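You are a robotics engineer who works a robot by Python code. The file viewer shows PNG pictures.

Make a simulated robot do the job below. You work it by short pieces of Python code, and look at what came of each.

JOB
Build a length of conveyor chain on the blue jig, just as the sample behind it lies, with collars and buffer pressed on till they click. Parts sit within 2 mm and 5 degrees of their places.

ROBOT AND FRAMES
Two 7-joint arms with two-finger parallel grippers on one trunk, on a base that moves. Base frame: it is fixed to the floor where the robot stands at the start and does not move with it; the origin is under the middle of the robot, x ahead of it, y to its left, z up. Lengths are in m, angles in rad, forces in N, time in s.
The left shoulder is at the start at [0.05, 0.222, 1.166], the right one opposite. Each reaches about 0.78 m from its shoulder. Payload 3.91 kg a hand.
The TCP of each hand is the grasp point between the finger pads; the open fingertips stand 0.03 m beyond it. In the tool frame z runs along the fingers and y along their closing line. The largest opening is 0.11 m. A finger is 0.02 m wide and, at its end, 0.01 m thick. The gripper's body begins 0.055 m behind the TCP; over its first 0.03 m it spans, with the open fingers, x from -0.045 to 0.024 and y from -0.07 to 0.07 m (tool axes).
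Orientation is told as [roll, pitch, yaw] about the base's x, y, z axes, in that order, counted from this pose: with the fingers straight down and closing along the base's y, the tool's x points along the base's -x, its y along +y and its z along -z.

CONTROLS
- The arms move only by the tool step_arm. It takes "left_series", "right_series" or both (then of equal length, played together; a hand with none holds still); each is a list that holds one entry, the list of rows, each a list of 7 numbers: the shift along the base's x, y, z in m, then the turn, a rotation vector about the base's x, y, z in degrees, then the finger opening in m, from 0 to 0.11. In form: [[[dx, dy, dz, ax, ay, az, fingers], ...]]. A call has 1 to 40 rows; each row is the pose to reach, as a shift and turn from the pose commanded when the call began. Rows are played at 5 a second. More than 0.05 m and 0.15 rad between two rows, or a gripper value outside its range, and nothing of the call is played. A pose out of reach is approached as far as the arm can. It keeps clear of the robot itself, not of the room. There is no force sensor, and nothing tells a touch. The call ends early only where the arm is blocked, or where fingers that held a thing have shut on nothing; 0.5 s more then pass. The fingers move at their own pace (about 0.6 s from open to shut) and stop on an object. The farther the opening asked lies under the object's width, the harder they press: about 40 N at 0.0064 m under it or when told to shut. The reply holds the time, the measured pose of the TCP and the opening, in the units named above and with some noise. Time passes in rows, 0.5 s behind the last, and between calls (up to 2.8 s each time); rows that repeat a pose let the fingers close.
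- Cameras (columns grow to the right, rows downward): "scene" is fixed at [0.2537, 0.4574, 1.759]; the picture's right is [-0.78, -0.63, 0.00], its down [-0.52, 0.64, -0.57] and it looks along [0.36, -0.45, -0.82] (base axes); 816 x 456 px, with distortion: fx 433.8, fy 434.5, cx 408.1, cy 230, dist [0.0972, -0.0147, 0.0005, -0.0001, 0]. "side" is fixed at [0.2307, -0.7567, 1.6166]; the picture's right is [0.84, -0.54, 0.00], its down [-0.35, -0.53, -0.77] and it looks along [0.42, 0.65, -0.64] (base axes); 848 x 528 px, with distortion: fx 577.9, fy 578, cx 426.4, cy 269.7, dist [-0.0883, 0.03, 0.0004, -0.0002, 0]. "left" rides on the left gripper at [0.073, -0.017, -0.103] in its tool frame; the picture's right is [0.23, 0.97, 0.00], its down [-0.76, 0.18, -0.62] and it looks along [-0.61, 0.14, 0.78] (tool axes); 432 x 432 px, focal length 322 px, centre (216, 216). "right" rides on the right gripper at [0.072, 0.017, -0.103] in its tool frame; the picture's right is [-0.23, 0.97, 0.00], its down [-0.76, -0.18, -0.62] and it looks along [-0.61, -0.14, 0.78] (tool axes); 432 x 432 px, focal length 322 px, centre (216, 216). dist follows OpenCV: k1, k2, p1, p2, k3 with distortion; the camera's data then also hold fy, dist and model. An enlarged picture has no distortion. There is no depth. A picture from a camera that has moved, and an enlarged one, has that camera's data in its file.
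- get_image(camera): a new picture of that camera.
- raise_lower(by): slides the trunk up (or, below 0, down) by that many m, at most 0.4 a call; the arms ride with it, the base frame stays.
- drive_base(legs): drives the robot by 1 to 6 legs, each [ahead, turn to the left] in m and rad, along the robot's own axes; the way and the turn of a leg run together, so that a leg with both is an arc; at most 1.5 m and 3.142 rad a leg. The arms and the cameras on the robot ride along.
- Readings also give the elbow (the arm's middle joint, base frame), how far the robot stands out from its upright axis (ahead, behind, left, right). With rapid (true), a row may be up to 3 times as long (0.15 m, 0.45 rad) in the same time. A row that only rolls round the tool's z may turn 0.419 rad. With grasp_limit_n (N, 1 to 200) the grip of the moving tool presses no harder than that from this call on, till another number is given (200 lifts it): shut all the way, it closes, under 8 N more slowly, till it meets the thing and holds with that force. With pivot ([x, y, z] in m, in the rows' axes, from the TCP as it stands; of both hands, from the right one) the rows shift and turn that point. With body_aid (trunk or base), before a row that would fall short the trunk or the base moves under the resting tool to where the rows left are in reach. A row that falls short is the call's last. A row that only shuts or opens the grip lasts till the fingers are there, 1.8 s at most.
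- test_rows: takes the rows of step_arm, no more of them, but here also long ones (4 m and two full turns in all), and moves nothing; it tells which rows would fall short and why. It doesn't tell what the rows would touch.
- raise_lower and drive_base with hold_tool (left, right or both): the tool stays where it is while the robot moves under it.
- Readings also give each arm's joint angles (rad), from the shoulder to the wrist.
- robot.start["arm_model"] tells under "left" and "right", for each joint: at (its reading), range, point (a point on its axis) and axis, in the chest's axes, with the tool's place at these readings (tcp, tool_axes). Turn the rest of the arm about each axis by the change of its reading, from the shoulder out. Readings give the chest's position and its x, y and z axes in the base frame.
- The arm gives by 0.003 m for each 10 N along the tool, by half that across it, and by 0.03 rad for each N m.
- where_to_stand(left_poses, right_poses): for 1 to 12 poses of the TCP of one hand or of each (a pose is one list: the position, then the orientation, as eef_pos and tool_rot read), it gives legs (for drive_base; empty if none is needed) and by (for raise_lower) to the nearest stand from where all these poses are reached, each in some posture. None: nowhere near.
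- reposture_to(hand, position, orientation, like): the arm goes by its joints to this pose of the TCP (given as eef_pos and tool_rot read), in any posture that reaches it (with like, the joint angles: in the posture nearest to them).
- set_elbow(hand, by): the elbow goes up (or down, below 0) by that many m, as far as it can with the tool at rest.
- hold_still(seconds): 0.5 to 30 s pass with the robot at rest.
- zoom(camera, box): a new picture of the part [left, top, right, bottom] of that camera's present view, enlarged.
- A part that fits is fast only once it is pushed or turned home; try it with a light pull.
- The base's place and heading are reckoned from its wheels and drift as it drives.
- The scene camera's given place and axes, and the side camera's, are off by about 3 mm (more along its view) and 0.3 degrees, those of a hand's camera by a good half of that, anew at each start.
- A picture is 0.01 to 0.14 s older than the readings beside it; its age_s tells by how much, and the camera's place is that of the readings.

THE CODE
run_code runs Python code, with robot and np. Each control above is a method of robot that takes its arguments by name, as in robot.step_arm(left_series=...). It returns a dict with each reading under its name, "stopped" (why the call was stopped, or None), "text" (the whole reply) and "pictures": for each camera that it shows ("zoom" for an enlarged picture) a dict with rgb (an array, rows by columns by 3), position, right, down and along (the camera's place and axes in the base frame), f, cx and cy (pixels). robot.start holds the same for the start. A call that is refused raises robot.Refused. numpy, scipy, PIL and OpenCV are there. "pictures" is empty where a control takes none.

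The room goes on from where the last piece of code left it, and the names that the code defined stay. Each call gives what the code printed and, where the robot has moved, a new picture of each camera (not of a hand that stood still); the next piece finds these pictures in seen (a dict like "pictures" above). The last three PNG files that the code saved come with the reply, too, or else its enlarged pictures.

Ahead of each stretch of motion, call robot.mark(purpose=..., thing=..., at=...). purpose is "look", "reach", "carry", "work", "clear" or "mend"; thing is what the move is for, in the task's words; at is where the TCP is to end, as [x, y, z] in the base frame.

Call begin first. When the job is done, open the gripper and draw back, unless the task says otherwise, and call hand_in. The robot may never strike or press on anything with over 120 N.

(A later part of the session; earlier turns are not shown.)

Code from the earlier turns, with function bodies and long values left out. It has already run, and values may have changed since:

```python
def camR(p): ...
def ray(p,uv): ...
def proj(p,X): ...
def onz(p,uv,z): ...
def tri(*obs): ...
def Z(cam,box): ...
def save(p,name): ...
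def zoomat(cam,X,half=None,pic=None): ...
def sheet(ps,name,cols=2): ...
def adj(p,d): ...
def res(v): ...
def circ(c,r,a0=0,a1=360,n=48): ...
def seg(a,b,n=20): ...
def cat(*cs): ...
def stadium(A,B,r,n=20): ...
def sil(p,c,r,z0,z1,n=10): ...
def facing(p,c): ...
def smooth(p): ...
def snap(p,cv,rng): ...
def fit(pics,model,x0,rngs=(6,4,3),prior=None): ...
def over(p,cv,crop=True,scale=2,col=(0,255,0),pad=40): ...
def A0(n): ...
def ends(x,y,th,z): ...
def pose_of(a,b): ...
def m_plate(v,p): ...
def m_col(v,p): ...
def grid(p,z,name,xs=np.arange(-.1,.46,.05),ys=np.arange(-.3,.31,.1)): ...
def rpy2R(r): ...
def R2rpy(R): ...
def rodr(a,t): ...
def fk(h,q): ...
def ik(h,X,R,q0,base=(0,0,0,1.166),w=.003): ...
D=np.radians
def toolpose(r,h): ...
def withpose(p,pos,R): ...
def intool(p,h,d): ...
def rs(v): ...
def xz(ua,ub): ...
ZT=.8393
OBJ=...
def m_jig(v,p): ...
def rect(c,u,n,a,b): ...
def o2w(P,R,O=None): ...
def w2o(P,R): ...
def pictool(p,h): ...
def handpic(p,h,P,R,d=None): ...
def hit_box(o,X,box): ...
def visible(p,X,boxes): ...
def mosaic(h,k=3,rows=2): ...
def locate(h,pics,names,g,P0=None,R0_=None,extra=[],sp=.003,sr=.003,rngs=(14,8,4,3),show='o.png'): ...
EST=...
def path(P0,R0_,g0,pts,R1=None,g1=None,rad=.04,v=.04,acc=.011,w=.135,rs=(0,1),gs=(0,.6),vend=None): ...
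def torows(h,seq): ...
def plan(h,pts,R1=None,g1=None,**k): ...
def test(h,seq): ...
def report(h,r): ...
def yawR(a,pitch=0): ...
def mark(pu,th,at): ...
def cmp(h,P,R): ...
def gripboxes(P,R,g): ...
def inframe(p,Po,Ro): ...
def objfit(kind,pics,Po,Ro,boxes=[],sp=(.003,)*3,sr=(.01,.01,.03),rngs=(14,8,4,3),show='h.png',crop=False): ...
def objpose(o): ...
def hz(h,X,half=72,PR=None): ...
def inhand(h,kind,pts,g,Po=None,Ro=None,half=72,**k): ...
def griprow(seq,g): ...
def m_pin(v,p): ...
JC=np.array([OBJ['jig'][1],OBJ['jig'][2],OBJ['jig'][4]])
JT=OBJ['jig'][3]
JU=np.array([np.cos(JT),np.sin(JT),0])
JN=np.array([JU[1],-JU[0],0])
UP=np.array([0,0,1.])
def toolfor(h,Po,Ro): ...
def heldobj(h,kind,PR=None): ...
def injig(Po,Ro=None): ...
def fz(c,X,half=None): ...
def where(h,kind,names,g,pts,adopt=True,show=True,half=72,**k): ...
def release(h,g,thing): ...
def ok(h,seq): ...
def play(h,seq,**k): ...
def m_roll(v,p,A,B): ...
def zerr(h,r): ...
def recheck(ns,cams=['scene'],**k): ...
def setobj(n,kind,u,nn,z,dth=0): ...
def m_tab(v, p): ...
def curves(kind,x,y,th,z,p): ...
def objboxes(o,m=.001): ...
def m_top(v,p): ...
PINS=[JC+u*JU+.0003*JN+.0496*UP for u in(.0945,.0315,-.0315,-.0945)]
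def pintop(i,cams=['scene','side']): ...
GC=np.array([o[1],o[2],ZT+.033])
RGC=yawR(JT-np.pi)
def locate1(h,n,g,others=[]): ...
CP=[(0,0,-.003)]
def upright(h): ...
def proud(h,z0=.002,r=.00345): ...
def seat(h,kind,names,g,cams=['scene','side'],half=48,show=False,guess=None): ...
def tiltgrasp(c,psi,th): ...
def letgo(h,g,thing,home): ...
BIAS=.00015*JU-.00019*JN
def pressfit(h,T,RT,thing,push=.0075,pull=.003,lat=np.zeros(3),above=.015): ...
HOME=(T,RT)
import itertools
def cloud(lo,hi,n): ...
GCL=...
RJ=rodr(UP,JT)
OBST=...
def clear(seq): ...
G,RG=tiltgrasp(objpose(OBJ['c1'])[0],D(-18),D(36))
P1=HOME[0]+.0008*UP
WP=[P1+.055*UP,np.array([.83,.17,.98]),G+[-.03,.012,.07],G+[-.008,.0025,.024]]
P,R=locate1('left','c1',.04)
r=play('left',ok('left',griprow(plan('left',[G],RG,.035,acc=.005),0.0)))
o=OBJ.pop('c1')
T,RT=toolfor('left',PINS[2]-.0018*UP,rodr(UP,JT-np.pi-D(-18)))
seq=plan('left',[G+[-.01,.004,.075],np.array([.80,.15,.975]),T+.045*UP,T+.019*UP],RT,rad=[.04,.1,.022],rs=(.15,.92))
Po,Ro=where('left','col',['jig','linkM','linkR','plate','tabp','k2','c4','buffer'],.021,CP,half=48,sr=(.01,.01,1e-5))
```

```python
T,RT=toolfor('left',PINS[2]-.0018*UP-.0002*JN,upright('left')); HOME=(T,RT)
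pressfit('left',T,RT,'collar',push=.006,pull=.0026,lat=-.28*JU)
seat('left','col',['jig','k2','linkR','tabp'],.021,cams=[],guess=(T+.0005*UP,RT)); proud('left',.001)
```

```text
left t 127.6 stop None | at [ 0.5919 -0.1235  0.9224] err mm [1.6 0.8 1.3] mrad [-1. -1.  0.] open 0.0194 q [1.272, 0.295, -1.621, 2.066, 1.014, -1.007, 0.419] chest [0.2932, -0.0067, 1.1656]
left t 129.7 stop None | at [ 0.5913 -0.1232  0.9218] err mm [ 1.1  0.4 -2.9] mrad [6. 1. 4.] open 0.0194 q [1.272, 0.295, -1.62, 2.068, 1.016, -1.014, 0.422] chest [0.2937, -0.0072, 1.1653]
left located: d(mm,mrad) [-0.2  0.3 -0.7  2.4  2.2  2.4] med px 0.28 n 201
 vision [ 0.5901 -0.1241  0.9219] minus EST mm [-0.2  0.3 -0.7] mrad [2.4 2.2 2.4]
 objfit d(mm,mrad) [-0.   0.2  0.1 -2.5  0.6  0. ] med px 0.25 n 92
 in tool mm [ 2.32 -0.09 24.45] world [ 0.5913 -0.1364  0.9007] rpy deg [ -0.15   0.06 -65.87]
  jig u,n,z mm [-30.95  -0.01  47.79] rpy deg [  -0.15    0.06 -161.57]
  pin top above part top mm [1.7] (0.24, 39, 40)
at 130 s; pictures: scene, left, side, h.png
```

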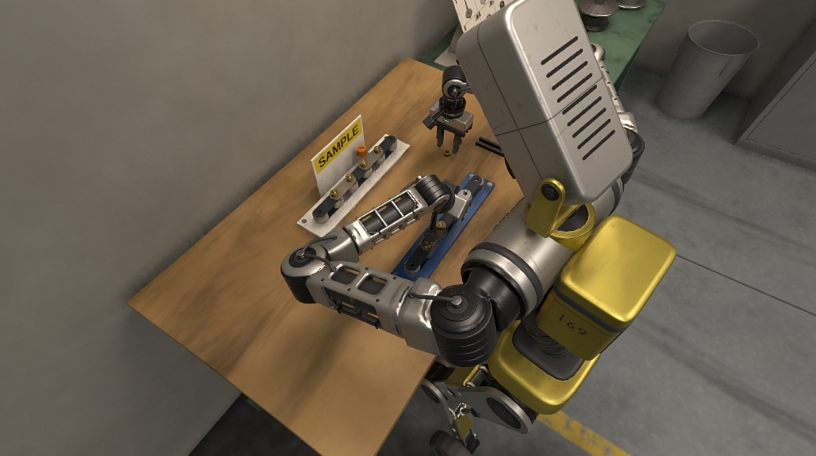

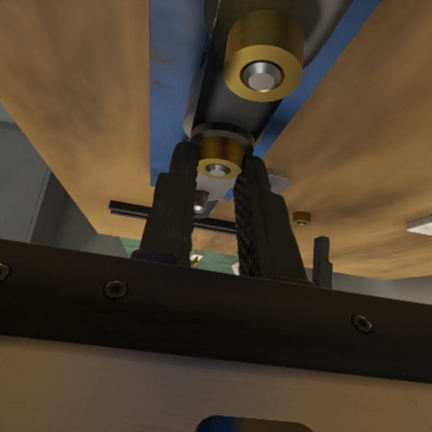

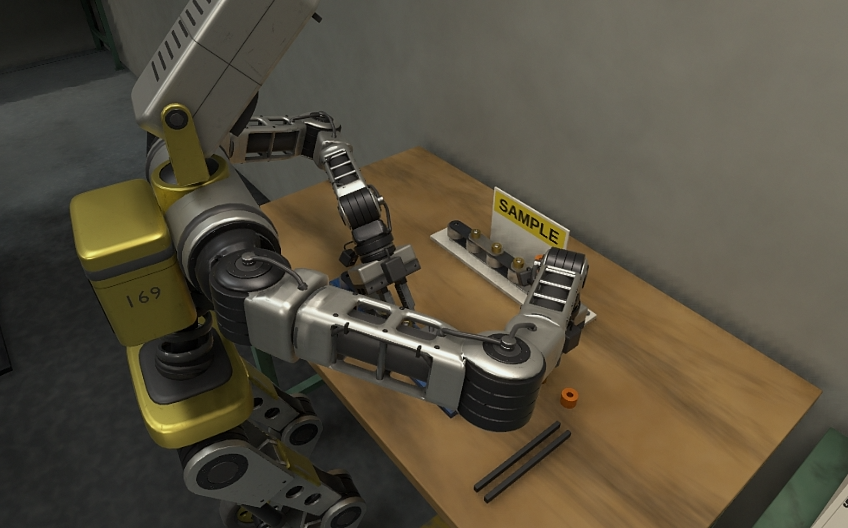

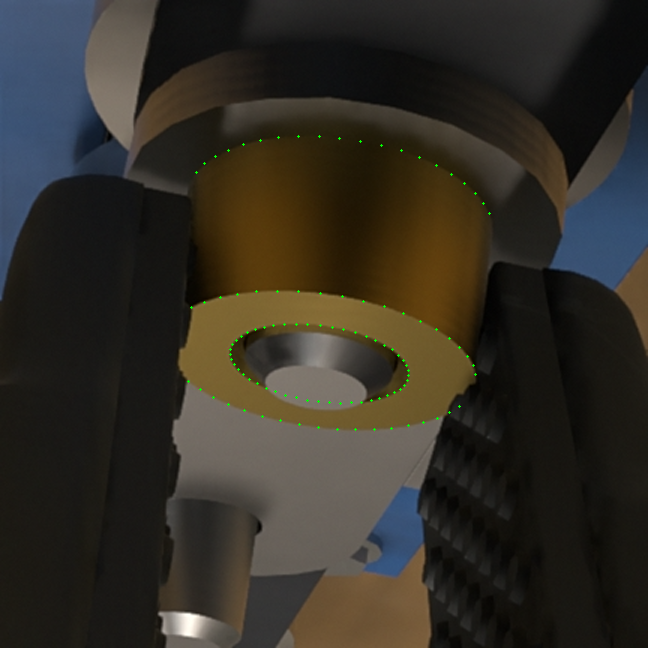

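```python
P1=letgo('left',.034,'collar',HOME)
PK=np.array([.68,.18,1.02])
seq=plan('left',[P1+.06*UP+.02*JU,PK],rad=.045); clear(seq); ok('left',seq)
mark('clear','collar',PK); play('left',seq)
def remeasure(ks):
    for i in range(4): PINS[i]=pintop(i,['scene'])+BIAS
    for i in ks: OBJ['k%d'%(i+1)]=['col',*PINS[i][:2],0,JC[2]+.0479]
    for n in ['plate','tabp','linkL','linkM','linkR']:
        Po,Ro=objpose(OBJ[n]); print(n,end='')
        Po,Ro=objfit(OBJ[n][0],[fz('scene',Po)],Po,Ro,sum([objboxes(o) for m,o in OBJ.items() if m!=n and (o[4]>OBJ[n][4]+.001 or o[0]=='pin')],[]),sp=(.002,.002,.0001),sr=(.001,.001,.03),rngs=(5,3),show=None); injig(Po,Ro)
        OBJ[n][1:4]=[*(Po+BIAS)[:2],np.arctan2(Ro[1,0],Ro[0,0])]
remeasure([0,1,2])
P,R=locate1('right','c4',.04)
```

```text
left t 131.0 stop None | at [ 0.5911 -0.123   0.9219] err mm [ 0.8  1.3 -1. ] mrad [-0. -4.  4.] open 0.0341 q [1.269, 0.298, -1.621, 2.07, 1.004, -1.011, 0.424] chest [0.2934, -0.0069, 1.1655]
 clearance mm {'sign': 213, 'sample': 166, 'sampletop': 178, 'wall': 304}
 wrist dist 0.278..0.330 13 rows: every row is in reach
left t 133.9 stop None | at [0.6817 0.1819 1.0189] err mm [ 1.7  1.9 -1.1] mrad [ 2. -0.  2.] open 0.0341 q [1.349, 1.293, -1.29, 2.094, 1.936, -1.162, -0.695] chest [0.2935, -0.0061, 1.1658]
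pin 1 (0.35, 54, 62)  jig u,n,z mm [94.67  0.34 49.62]
pin 2 (0.27, 54, 62)  jig u,n,z mm [31.7  -0.41 49.7 ]
pin 3 (0.3, 52, 62)  jig u,n,z mm [-30.75   0.02  49.7 ]
pin 4 (0.3, 60, 62)  jig u,n,z mm [-94.04   0.18  49.78]
plate objfit d(mm,mrad) [ 0.1  0.   0.   0.  -0.  -0.8] med px 0.23 n 54
  jig u,n,z mm [63.33 -0.17 36.55] rpy deg [-0.   -0.   -0.12]
tabp objfit d(mm,mrad) [-0.5  0.4 -0.  -0.   0.   3.5] med px 0.25 n 167
  jig u,n,z mm [-62.76   0.39  36.55] rpy deg [  -0.     -0.   -179.88]
linkL objfit d(mm,mrad) [-0.2 -0.2  0.  -0.  -0.  -3. ] med px 0.18 n 94
  jig u,n,z mm [125.85   0.23  32.45] rpy deg [-0.    0.   -0.33]
linkM objfit d(mm,mrad) [-0.2 -0.  -0.  -0.  -0.   3.7] med px 0.03 n 19
  jig u,n,z mm [ 0.03  0.01 32.55] rpy deg [-0.    0.    0.21]
linkR objfit d(mm,mrad) [-0.1  0.5 -0.   0.  -0.   6.2] med px 0.22 n 96
  jig u,n,z mm [-125.81    0.41   32.55] rpy deg [-0.   -0.    0.06]
right located: d(mm,mrad) [ 0.  -0.7 -1.2  0.1 -0.   0. ] med px 0.25 n 116
 vision [ 0.7452 -0.327   0.8931] minus EST mm [ 0.  -0.7 -1.2] mrad [ 0.1 -0.   0. ]
at 134 s; pictures: scene, left, side, o.png
```

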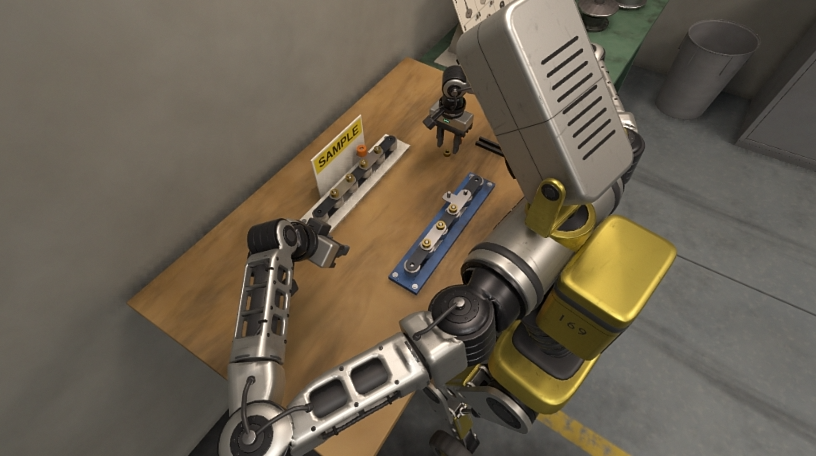

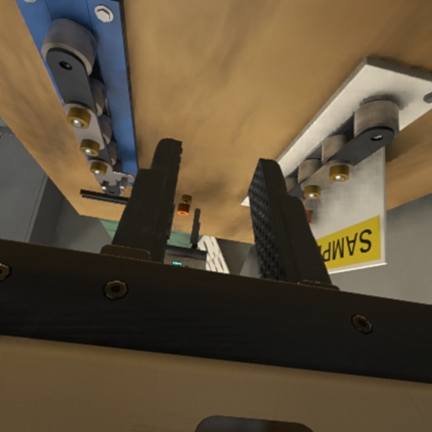

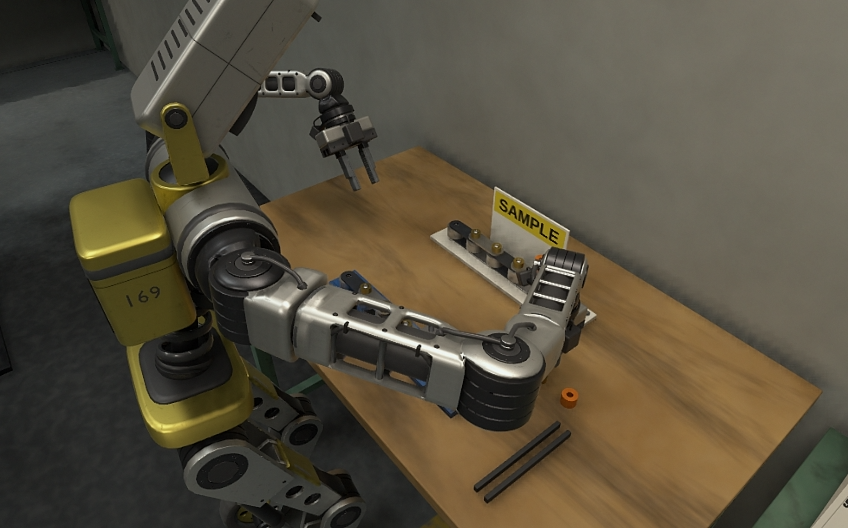

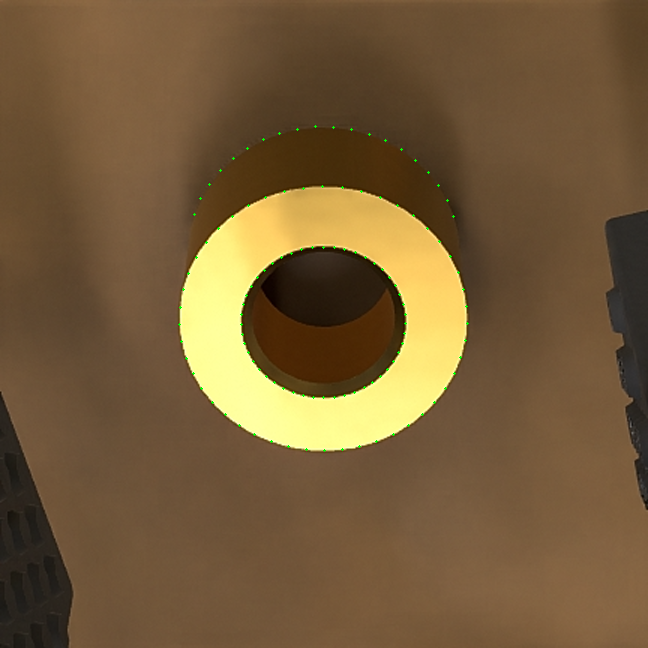

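```python
EST['right']=(P,R); G=GC
mark('reach','collar',G)
r=play('right',ok('right',griprow(plan('right',[G],RGC,.035,acc=.005),0.0)),grasp_limit_n=200); assert .017<r['right_opening']<.023
o=OBJ.pop('c4'); inhand('right','col',CP,.021,*objpose(o),half=48,sr=(.005,.005,1e-5))
T,RT=toolfor('right',PINS[3]-.0018*UP,np.eye(3))
seq=ok('right',plan('right',[G+.085*UP,T+.045*UP,T+.019*UP],RT,rad=[.05,.02]))
mark('carry','collar',T); play('right',seq)
Po,Ro=where('right','col',['jig','linkR','tabp','k3','buffer'],.021,CP,half=48,sr=(.005,.005,1e-5))
injig(*objfit('col',[fz('scene',Po)],Po,Ro,gripboxes(*EST['right'],.021),sp=(.003,.003,.0001),sr=(.003,.003,1e-5),rngs=(4,3),crop=True,show='f.png'))
```

```text
wrist dist 0.430..0.434 6 rows: every row is in reach
right t 135.6 stop None | at [ 0.7458 -0.3257  0.873 ] err mm [0.6 0.6 0.7] mrad [4. 3. 4.] open 0.0194 q [1.445, 0.955, -1.731, 1.593, -1.646, 1.309, -1.065] chest [0.2935, -0.0061, 1.1658]
 objfit d(mm,mrad) [ 0.  -0.3  0.5 -0.9 -0.2 -0. ] med px 0.24 n 98
 in tool mm [-0.32  0.01 21.49] world [ 0.7452 -0.3266  0.8508] rpy deg [-0.05 -0.01  0.  ]
 wrist dist 0.266..0.433 11 rows: every row is in reach
right t 138.2 stop None | at [ 0.599  -0.1978  0.9416] err mm [1.5 1.  0.3] mrad [3. 3. 4.] open 0.0194 q [1.578, 0.962, -1.716, 2.32, -1.66, 1.463, -0.356] chest [0.2934, -0.0062, 1.1654]
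right located: d(mm,mrad) [ 0.2  1.1  0.5  2.1 -0.4  3. ] med px 0.47 n 286
 vision [ 0.5977 -0.1976  0.9418] minus EST mm [0.2 1.1 0.5] mrad [ 2.1 -0.4  3. ]
 objfit d(mm,mrad) [-0.  -0.1 -0.2 -2.1 -0.4 -0. ] med px 0.25 n 99
 in tool mm [-0.41 -0.01 21.69] world [ 0.5978 -0.1979  0.9201] rpy deg [ 0.   -0.05  0.17]
  jig u,n,z mm [-92.84   0.3   67.24] rpy deg [  0.    -0.05 -95.54]
 objfit d(mm,mrad) [-0.1  0.2 -0.  -0.1  0.  -0. ] med px 0.22 n 83
  jig u,n,z mm [-92.64   0.25  67.24] rpy deg [ -0.    -0.05 -95.54]
at 138 s; pictures: scene, right, side, o.png, h.png, f.png
```

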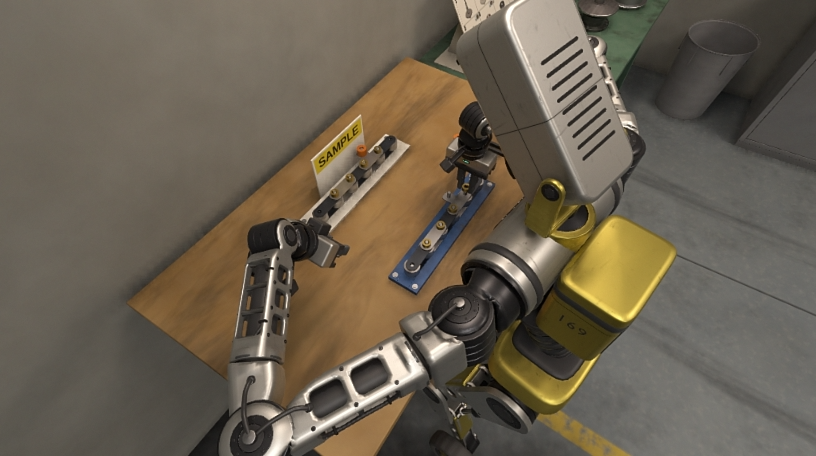

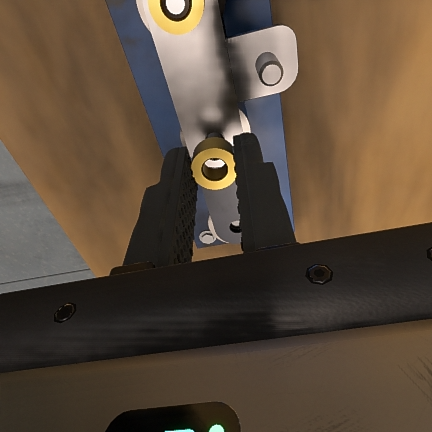

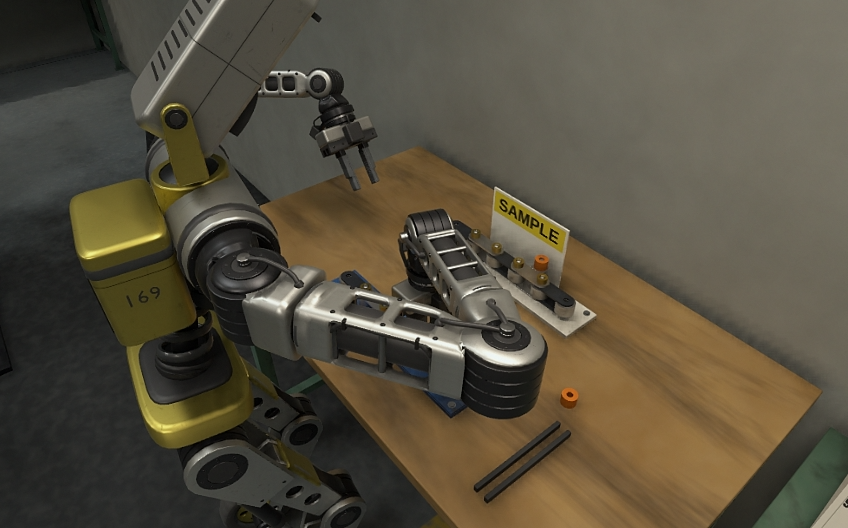

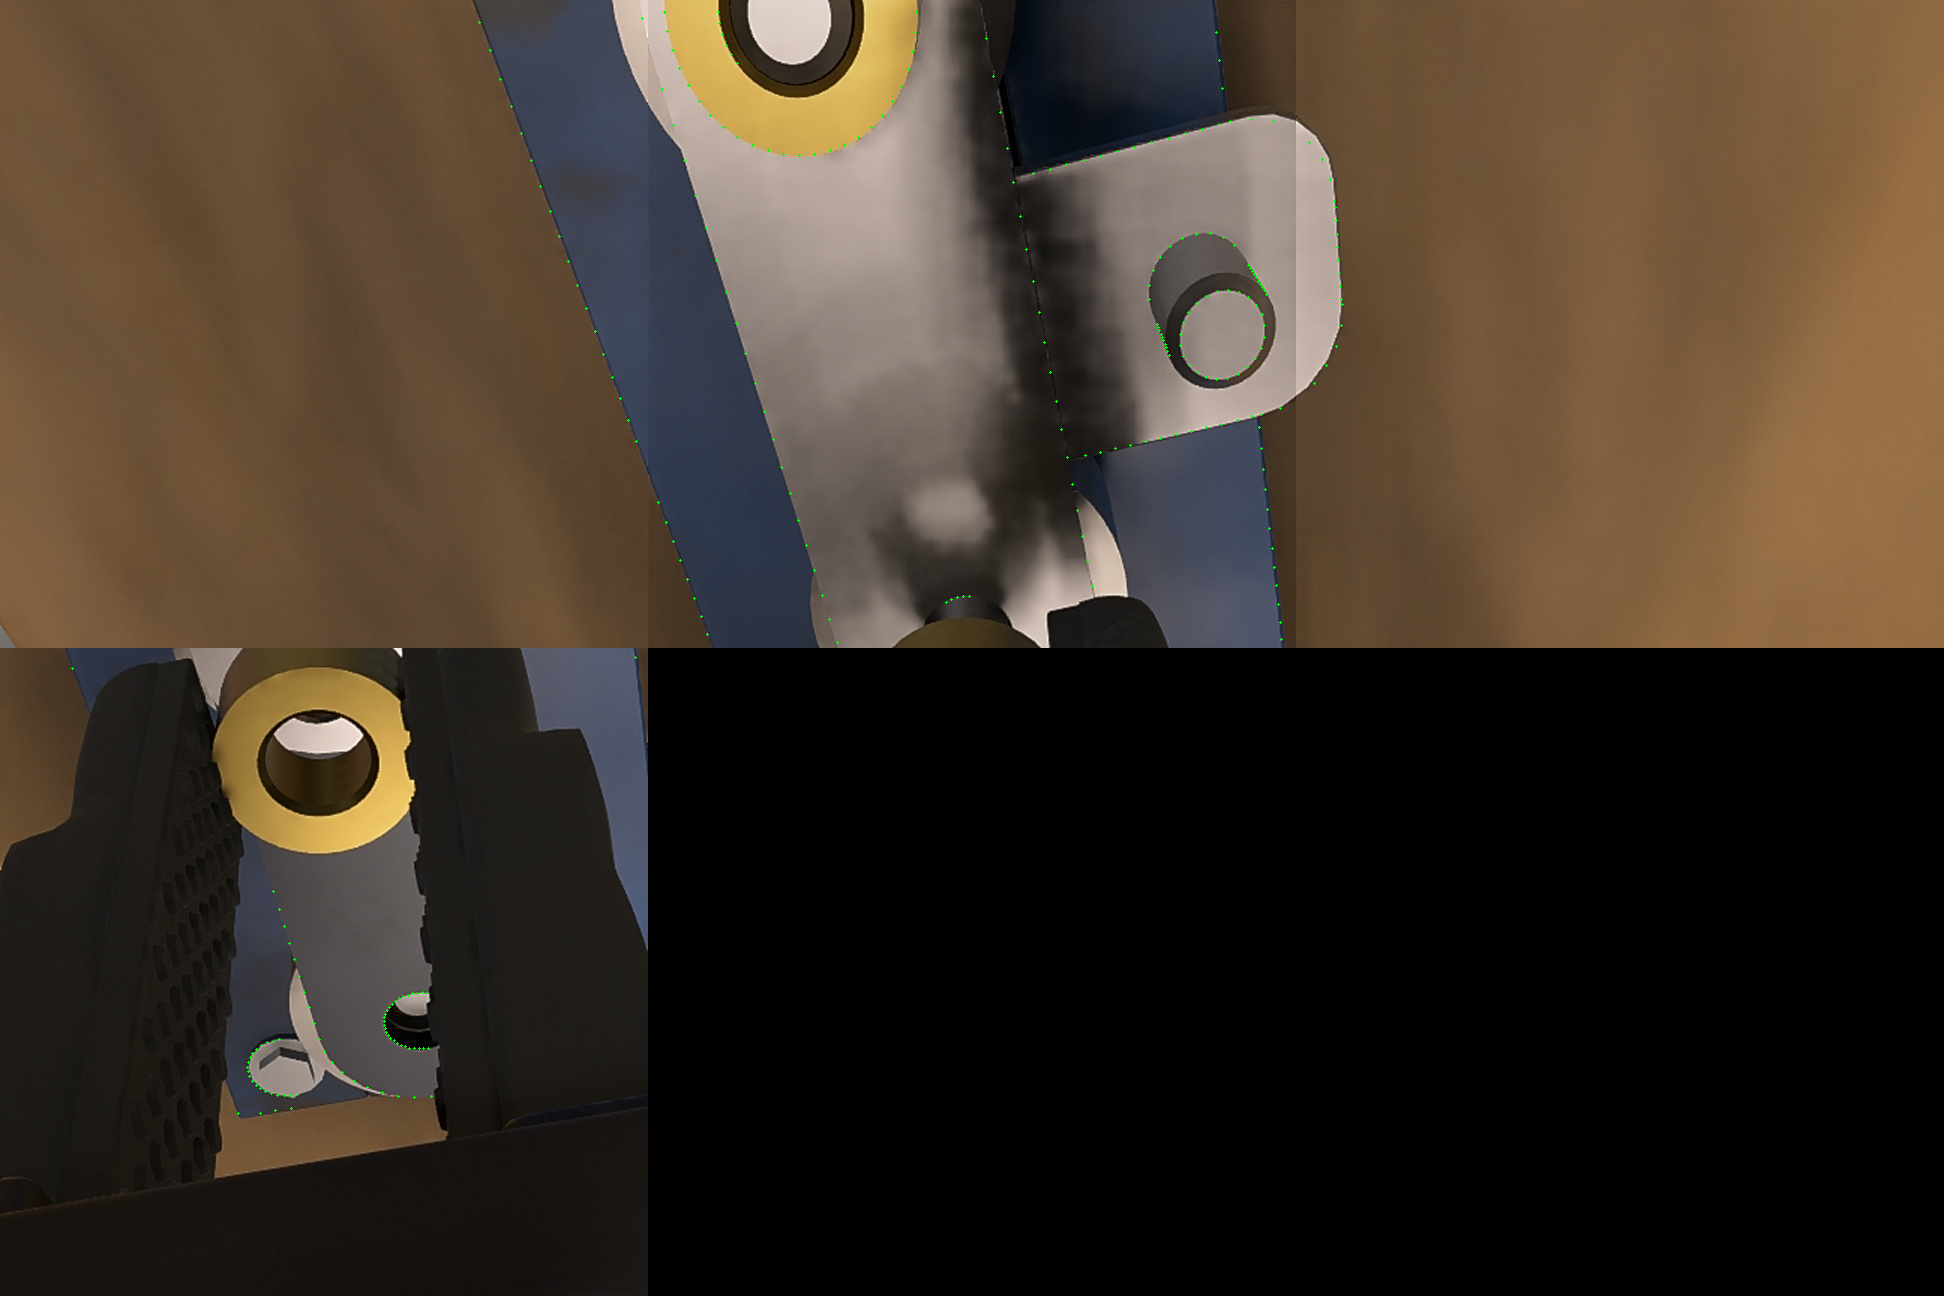

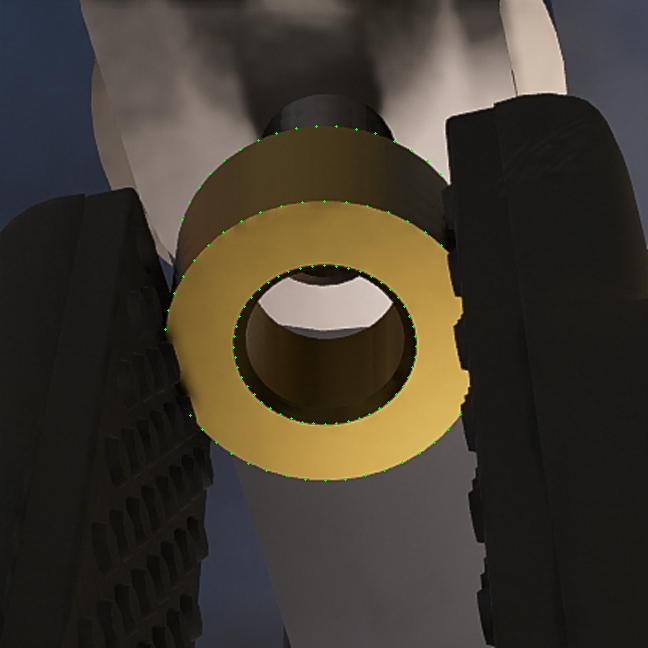

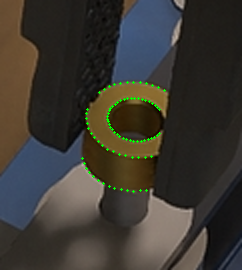

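```python
T,RT=toolfor('right',PINS[3]-.0018*UP-.0002*JN-.0003*JU,upright('right')); HOME=(T,RT)
pressfit('right',T,RT,'collar')
seat('right','col',['jig','k3','tabp'],.021,cams=['scene'],guess=(T+.0005*UP,RT)); proud('right',.001)
```

```text
right t 140.1 stop None | at [ 0.5979 -0.1986  0.923 ] err mm [0.5 0.3 1.5] mrad [2. 3. 1.] open 0.0194 q [1.532, 0.963, -1.742, 2.307, -1.719, 1.431, -0.361] chest [0.2933, -0.0057, 1.1654]
right t 141.9 stop None | at [ 0.5991 -0.1976  0.9226] err mm [ 1.7  1.4 -2.9] mrad [ 2. -1. -3.] open 0.0193 q [1.529, 0.962, -1.738, 2.311, -1.723, 1.435, -0.354] chest [0.2933, -0.0063, 1.1636]
right located: d(mm,mrad) [ 0.6  0.2 -0.8  0.7  0.  -0.3] med px 0.27 n 170
 vision [ 0.598  -0.1988  0.9223] minus EST mm [ 0.6  0.2 -0.8] mrad [ 0.7  0.  -0.3]
 objfit d(mm,mrad) [ 0.  -0.   0.7 -1.6  0.8  0. ] med px 0.25 n 95
 in tool mm [-0.43  0.   21.04] world [ 0.598  -0.1992  0.9012] rpy deg [-0.05  0.05  0.15]
  jig u,n,z mm [-94.08   0.4   48.35] rpy deg [ -0.05   0.05 -95.55]
 objfit d(mm,mrad) [-0.  -0.   0.1 -0.1  0.   0. ] med px 0.23 n 80
  jig u,n,z mm [-94.09   0.37  48.43] rpy deg [ -0.06   0.05 -95.55]
  pin top above part top mm [1.68] (0.25, 40, 40)
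at 142 s; pictures: scene, right, side, h.png, f.png
```

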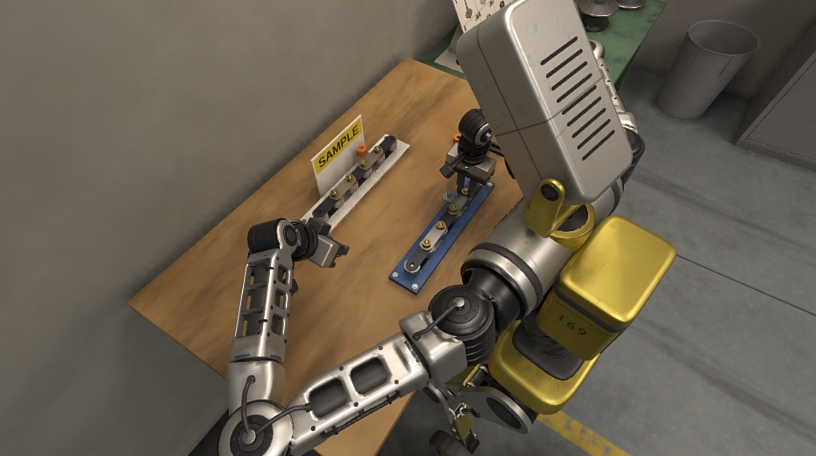

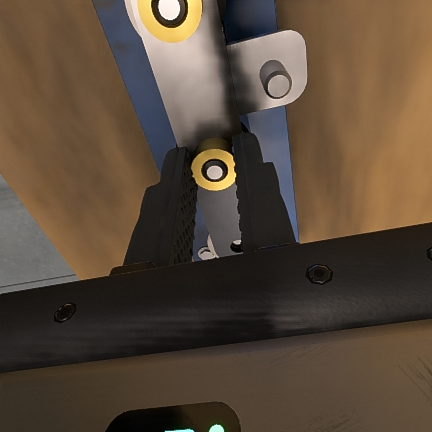

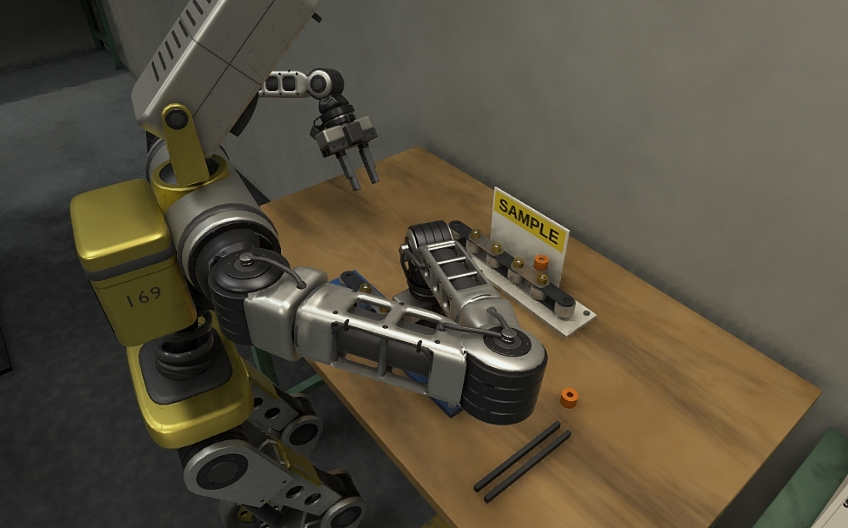

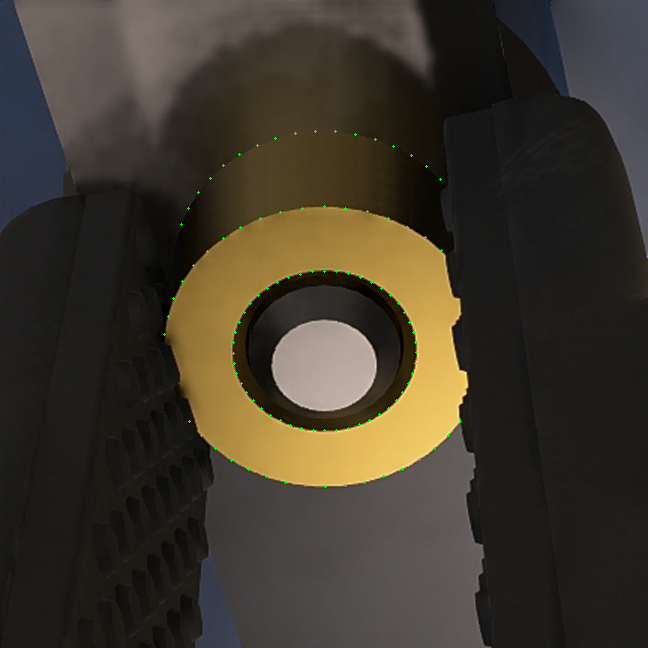

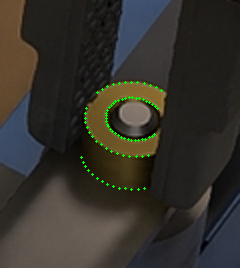

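```python
P1=letgo('right',.034,'collar',(HOME[0]-.0008*UP,HOME[1]))
o=OBJ['buffer']; G=np.array([o[1],o[2],ZT+.035]); RG=yawR(JT-np.pi)
seq=ok('right',plan('right',[P1+.05*UP,G+.085*UP,G+.028*UP],RG,.046,rad=[.022,.035],gs=(.2,.7)))
mark('reach','buffer',G); play('right',seq)
remeasure([0,1,2,3])
P,R=locate1('right','buffer',.046)
```

```text
right t 142.9 stop None | at [ 0.5998 -0.1996  0.9226] err mm [ 2.4 -0.6  0.1] mrad [ 2. -1. -3.] open 0.0345 q [1.527, 0.965, -1.737, 2.311, -1.723, 1.435, -0.358] chest [0.2929, -0.0062, 1.1641]
 wrist dist 0.267..0.452 12 rows: every row is in reach
right t 145.7 stop None | at [ 0.7529 -0.388   0.9015] err mm [ 1.7 -0.  -0.8] mrad [-0.  2. -5.] open 0.0454 q [1.496, 1.045, -1.705, 1.499, -1.593, 1.374, -1.25] chest [0.294, -0.0058, 1.1652]
pin 1 (0.43, 55, 62)  jig u,n,z mm [94.71  0.34 49.62]
pin 2 (0.29, 54, 62)  jig u,n,z mm [31.7  -0.43 49.7 ]
pin 3 (0.35, 52, 62)  jig u,n,z mm [-31.46   0.04  49.7 ]
pin 4 (0.42, 53, 62)  jig u,n,z mm [-94.39   0.34  49.78]
plate objfit d(mm,mrad) [ 0.2 -0.2  0.   0.  -0.   0.6] med px 0.22 n 53
  jig u,n,z mm [63.28 -0.17 36.55] rpy deg [-0.   -0.   -0.09]
tabp objfit d(mm,mrad) [ 0.2 -0.2  0.   0.   0.   1.4] med px 0.22 n 154
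  jig u,n,z mm [-62.79   0.38  36.55] rpy deg [  -0.     0.  -179.8]
linkL objfit d(mm,mrad) [ 0.2 -0.1  0.  -0.   0.   0.6] med px 0.13 n 94
  jig u,n,z mm [125.9    0.27  32.45] rpy deg [ 0.   0.  -0.3]
linkM objfit d(mm,mrad) [ 0.2  0.   0.  -0.  -0.   1.3] med px 0.03 n 19
  jig u,n,z mm [ 0.18  0.07 32.55] rpy deg [-0.    0.    0.29]
linkR objfit d(mm,mrad) [ 0.2 -0.2  0.   0.   0.   2.1] med px 0.24 n 94
  jig u,n,z mm [-125.86    0.43   32.55] rpy deg [ 0.   -0.    0.18]
right located: d(mm,mrad) [-0.1 -0.8 -0.1  0.   0.1 -0. ] med px 0.22 n 68
 vision [ 0.7511 -0.3888  0.9022] minus EST mm [-0.1 -0.8 -0.1] mrad [ 0.   0.1 -0. ]
at 146 s; pictures: scene, right, side, o.png
```

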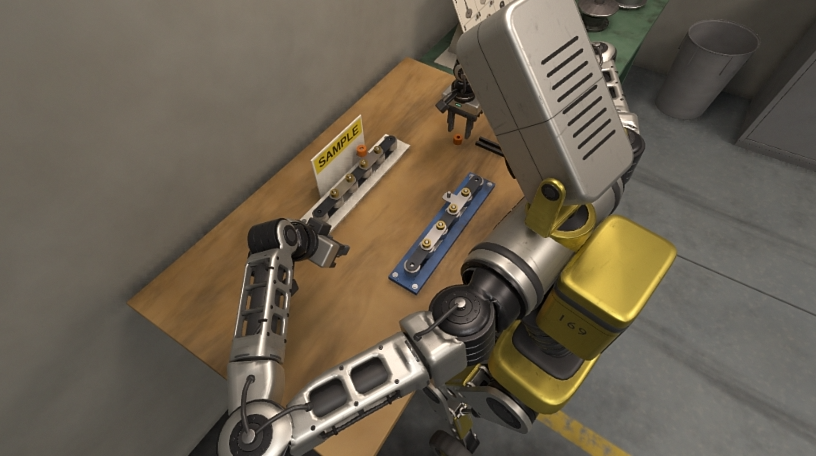

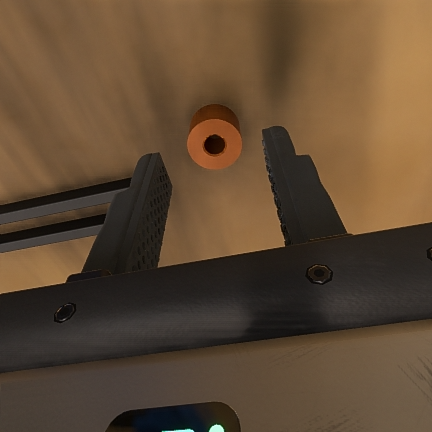

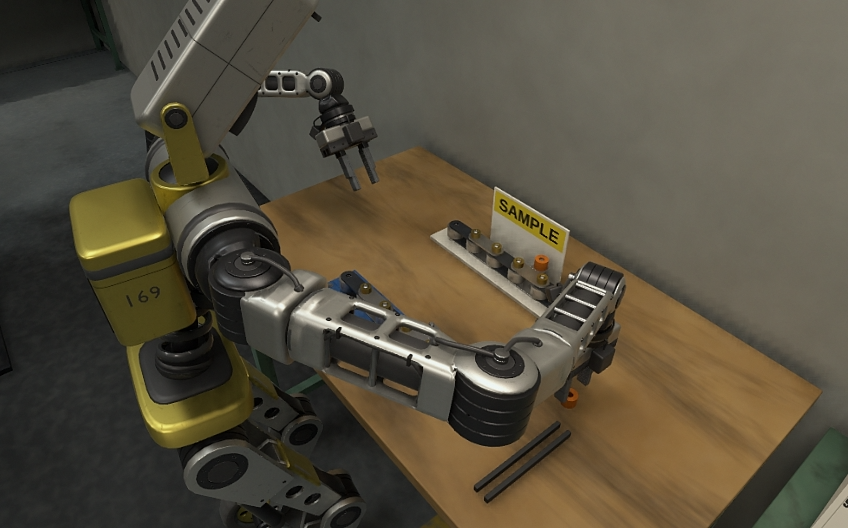

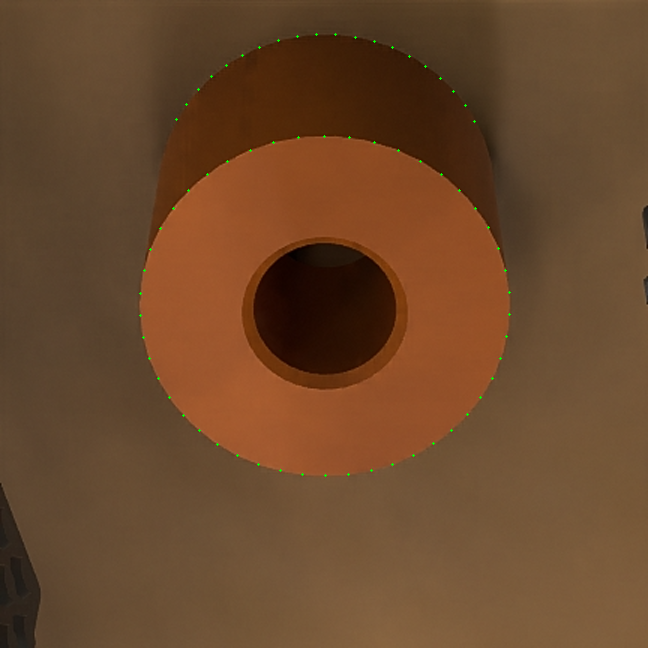

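```python
EST['right']=(P,R)
r=play('right',ok('right',griprow(plan('right',[G],RG,.041,acc=.006),0.0))); assert .023<r['right_opening']<.029
o=OBJ.pop('buffer'); inhand('right','buf',[(0,0,-.007)],.027,*objpose(o),half=60,sr=(.005,.005,1e-5))
Pt,Rt=objpose(OBJ['tabp']); STUD=Pt+Rt@np.array([0,.031,.0201]); injig(STUD)
T,RT=toolfor('right',STUD,np.eye(3))
seq=ok('right',plan('right',[G+.09*UP,T+.048*UP,T+.023*UP],RT,rad=[.05,.02]))
mark('carry','buffer',T); play('right',seq)
Po,Ro=where('right','buf',['jig','linkM','tabp','k3','k4'],.027,[(0,0,-.007)],half=60,sr=(.005,.005,1e-5))
injig(*objfit('buf',[fz('scene',Po)],Po,Ro,gripboxes(*EST['right'],.027),sp=(.003,.003,.0001),sr=(.003,.003,1e-5),rngs=(4,3),crop=True,show='f.png'))
```

```text
wrist dist 0.452..0.456 6 rows: every row is in reach
right t 147.5 stop None | at [ 0.7537 -0.3873  0.8755] err mm [2.5 0.7 1.2] mrad [-0.  4. -5.] open 0.0252 q [1.44, 1.025, -1.716, 1.471, -1.613, 1.312, -1.251] chest [0.294, -0.0058, 1.1652]
 objfit d(mm,mrad) [-0.  -0.5  0.9 -0.5 -0.7  0. ] med px 0.21 n 57
 in tool mm [-0.48 -0.09 14.21] world [ 0.7512 -0.3885  0.8601] rpy deg [-0.03 -0.04  0.  ]
  jig u,n,z mm [-62.53  31.19  56.65]
 wrist dist 0.299..0.455 13 rows: every row is in reach
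right t 150.6 stop None | at [ 0.6287 -0.1628  0.9463] err mm [ 3.2  1.4 -0.4] mrad [-1.  1. -5.] open 0.0252 q [1.578, 0.798, -1.689, 2.185, -1.628, 1.477, -0.319] chest [0.294, -0.0057, 1.1654]
right located: d(mm,mrad) [ 1.2  0.8 -0.1 -1.4 -0.5 -3.2] med px 0.25 n 185
 vision [ 0.6267 -0.1634  0.9467] minus EST mm [ 1.2  0.8 -0.1] mrad [-1.4 -0.5 -3.2]
 objfit d(mm,mrad) [-0.  -0.  -0.1 -1.5 -1.   0. ] med px 0.25 n 57
 in tool mm [-0.52 -0.1  14.28] world [ 0.6267 -0.164   0.9324] rpy deg [-0.17 -0.09 -0.19]
  jig u,n,z mm [-61.92  32.46  79.54] rpy deg [ -0.17  -0.09 -95.89]
 objfit d(mm,mrad) [-0.   0.1 -0.  -0.   0.  -0. ] med px 0.21 n 44
  jig u,n,z mm [-61.85  32.45  79.54] rpy deg [ -0.17  -0.08 -95.89]
at 151 s; pictures: scene, right, side, o.png, h.png, f.png
```

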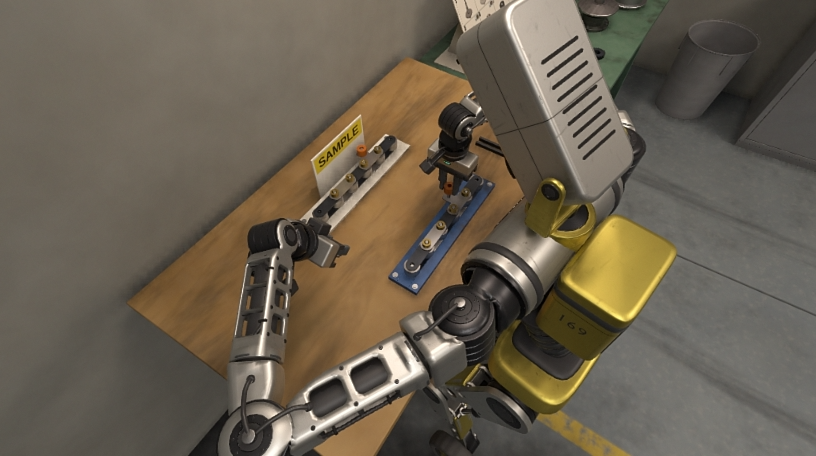

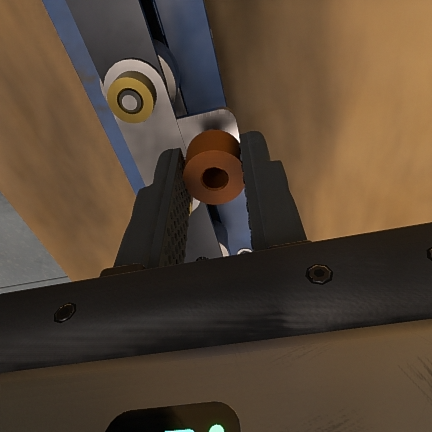

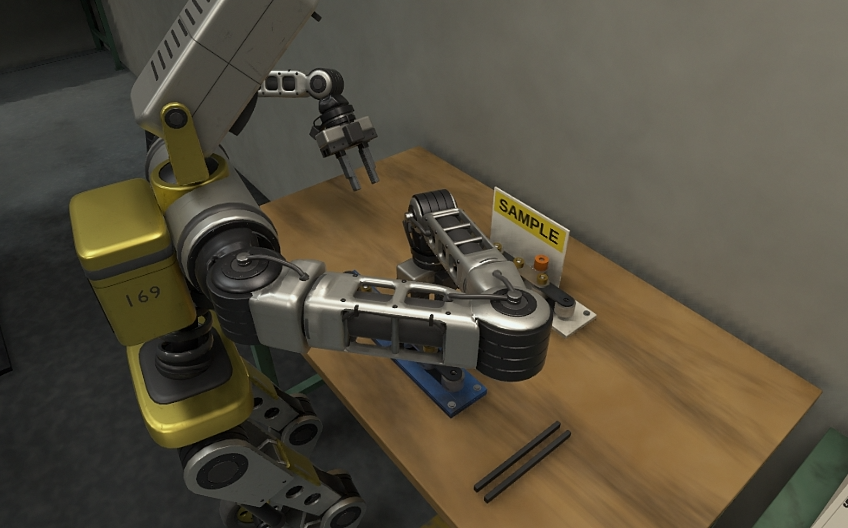

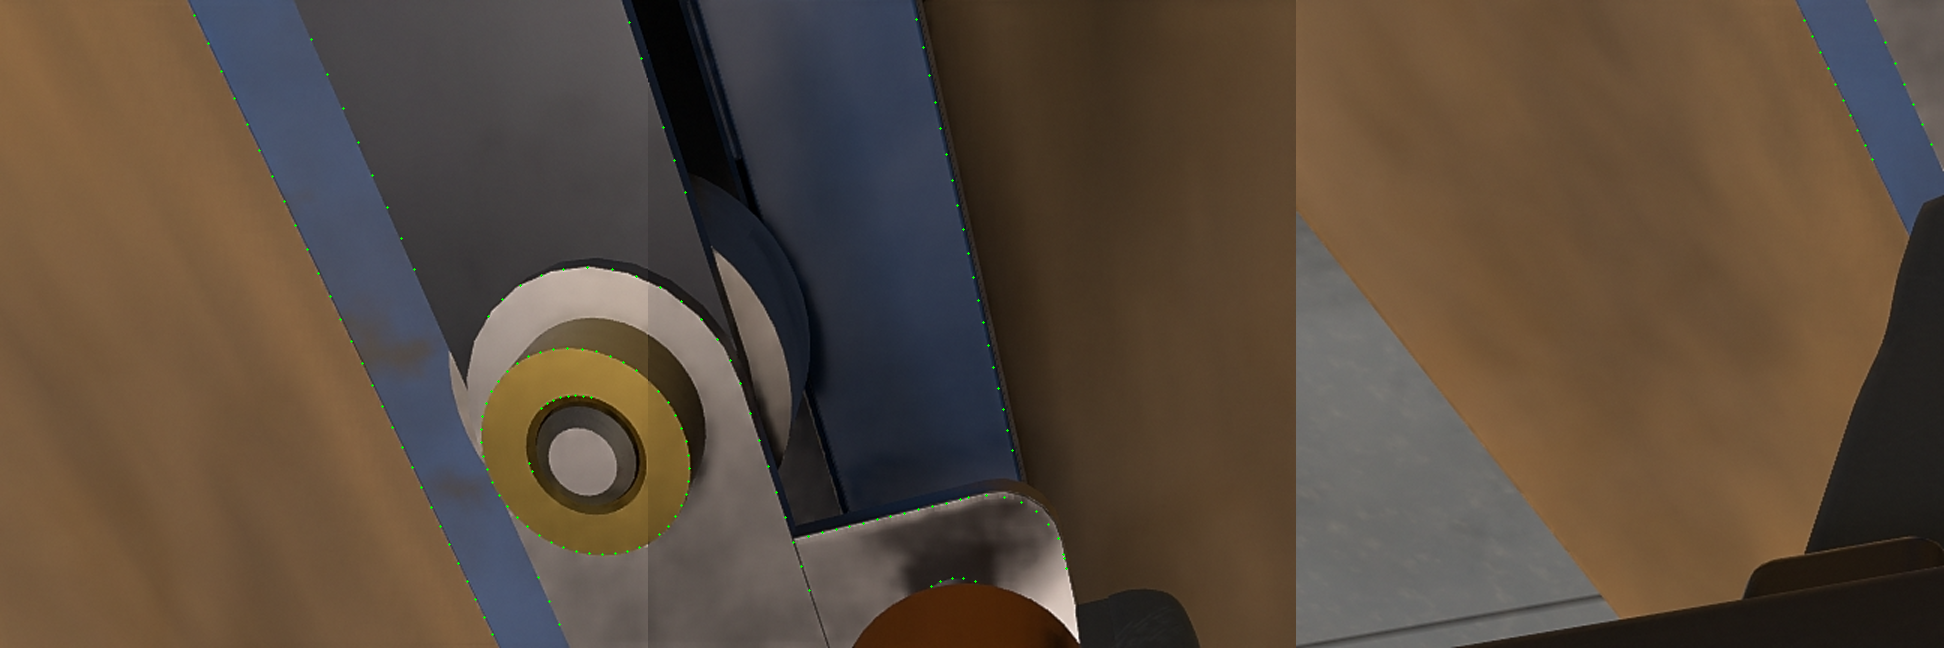

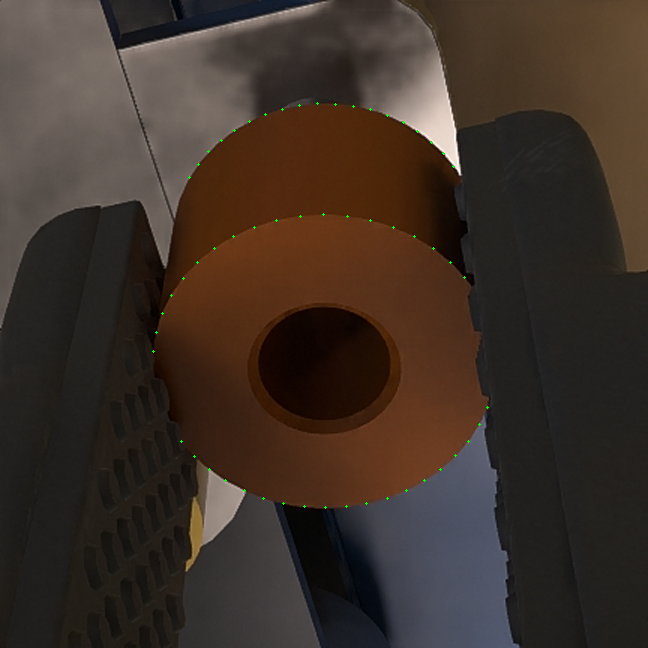

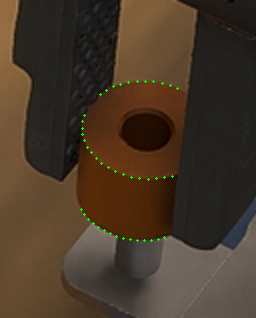

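```python
T,RT=toolfor('right',STUD-.0002*JN-.0001*JU,upright('right')); HOME=(T,RT)
pressfit('right',T,RT,'buffer',push=.008,pull=.003,above=.019)
CP=[(0,0,-.007)]
seat('right','buf',['jig','linkM'],.027,cams=['scene'],half=60,guess=(T+.001*UP,RT),show=True); proud('right',-.0035,.0038)
```

```text
right t 152.4 stop None | at [ 0.6266 -0.1651  0.9243] err mm [ 1.2 -0.8  1.5] mrad [-2.  0. -2.] open 0.0252 q [1.531, 0.799, -1.719, 2.182, -1.693, 1.443, -0.316] chest [0.2939, -0.0057, 1.1654]
right t 154.6 stop None | at [ 0.6264 -0.1652  0.9239] err mm [ 1.  -0.9 -2.9] mrad [-2. -4. -3.] open 0.0251 q [1.527, 0.801, -1.717, 2.187, -1.698, 1.442, -0.311] chest [0.2943, -0.0059, 1.1651]
right located: d(mm,mrad) [-0.3 -0.  -0.5 -0.9 -0.1 -1.6] med px 0.25 n 70
 vision [ 0.6251 -0.1643  0.9243] minus EST mm [-0.3 -0.  -0.5] mrad [-0.9 -0.1 -1.6]
 objfit d(mm,mrad) [ 0.  -0.1  0.  -1.   1.2 -0. ] med px 0.23 n 56
 in tool mm [-0.66 -0.07 14.23] world [ 0.6251 -0.165   0.9101] rpy deg [-0.11  0.06 -0.28]
  jig u,n,z mm [-62.78  30.75  57.19] rpy deg [ -0.11   0.06 -95.98]
 objfit d(mm,mrad) [-0.1 -0.   0.5 -0.1  0.   0. ] med px 0.35 n 45
  jig u,n,z mm [-62.82  30.68  57.66] rpy deg [ -0.12   0.07 -95.98]
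  pin top above part top mm [-3.02] (0.25, 40, 40)
at 155 s; pictures: scene, right, side, o.png, h.png, f.png
```

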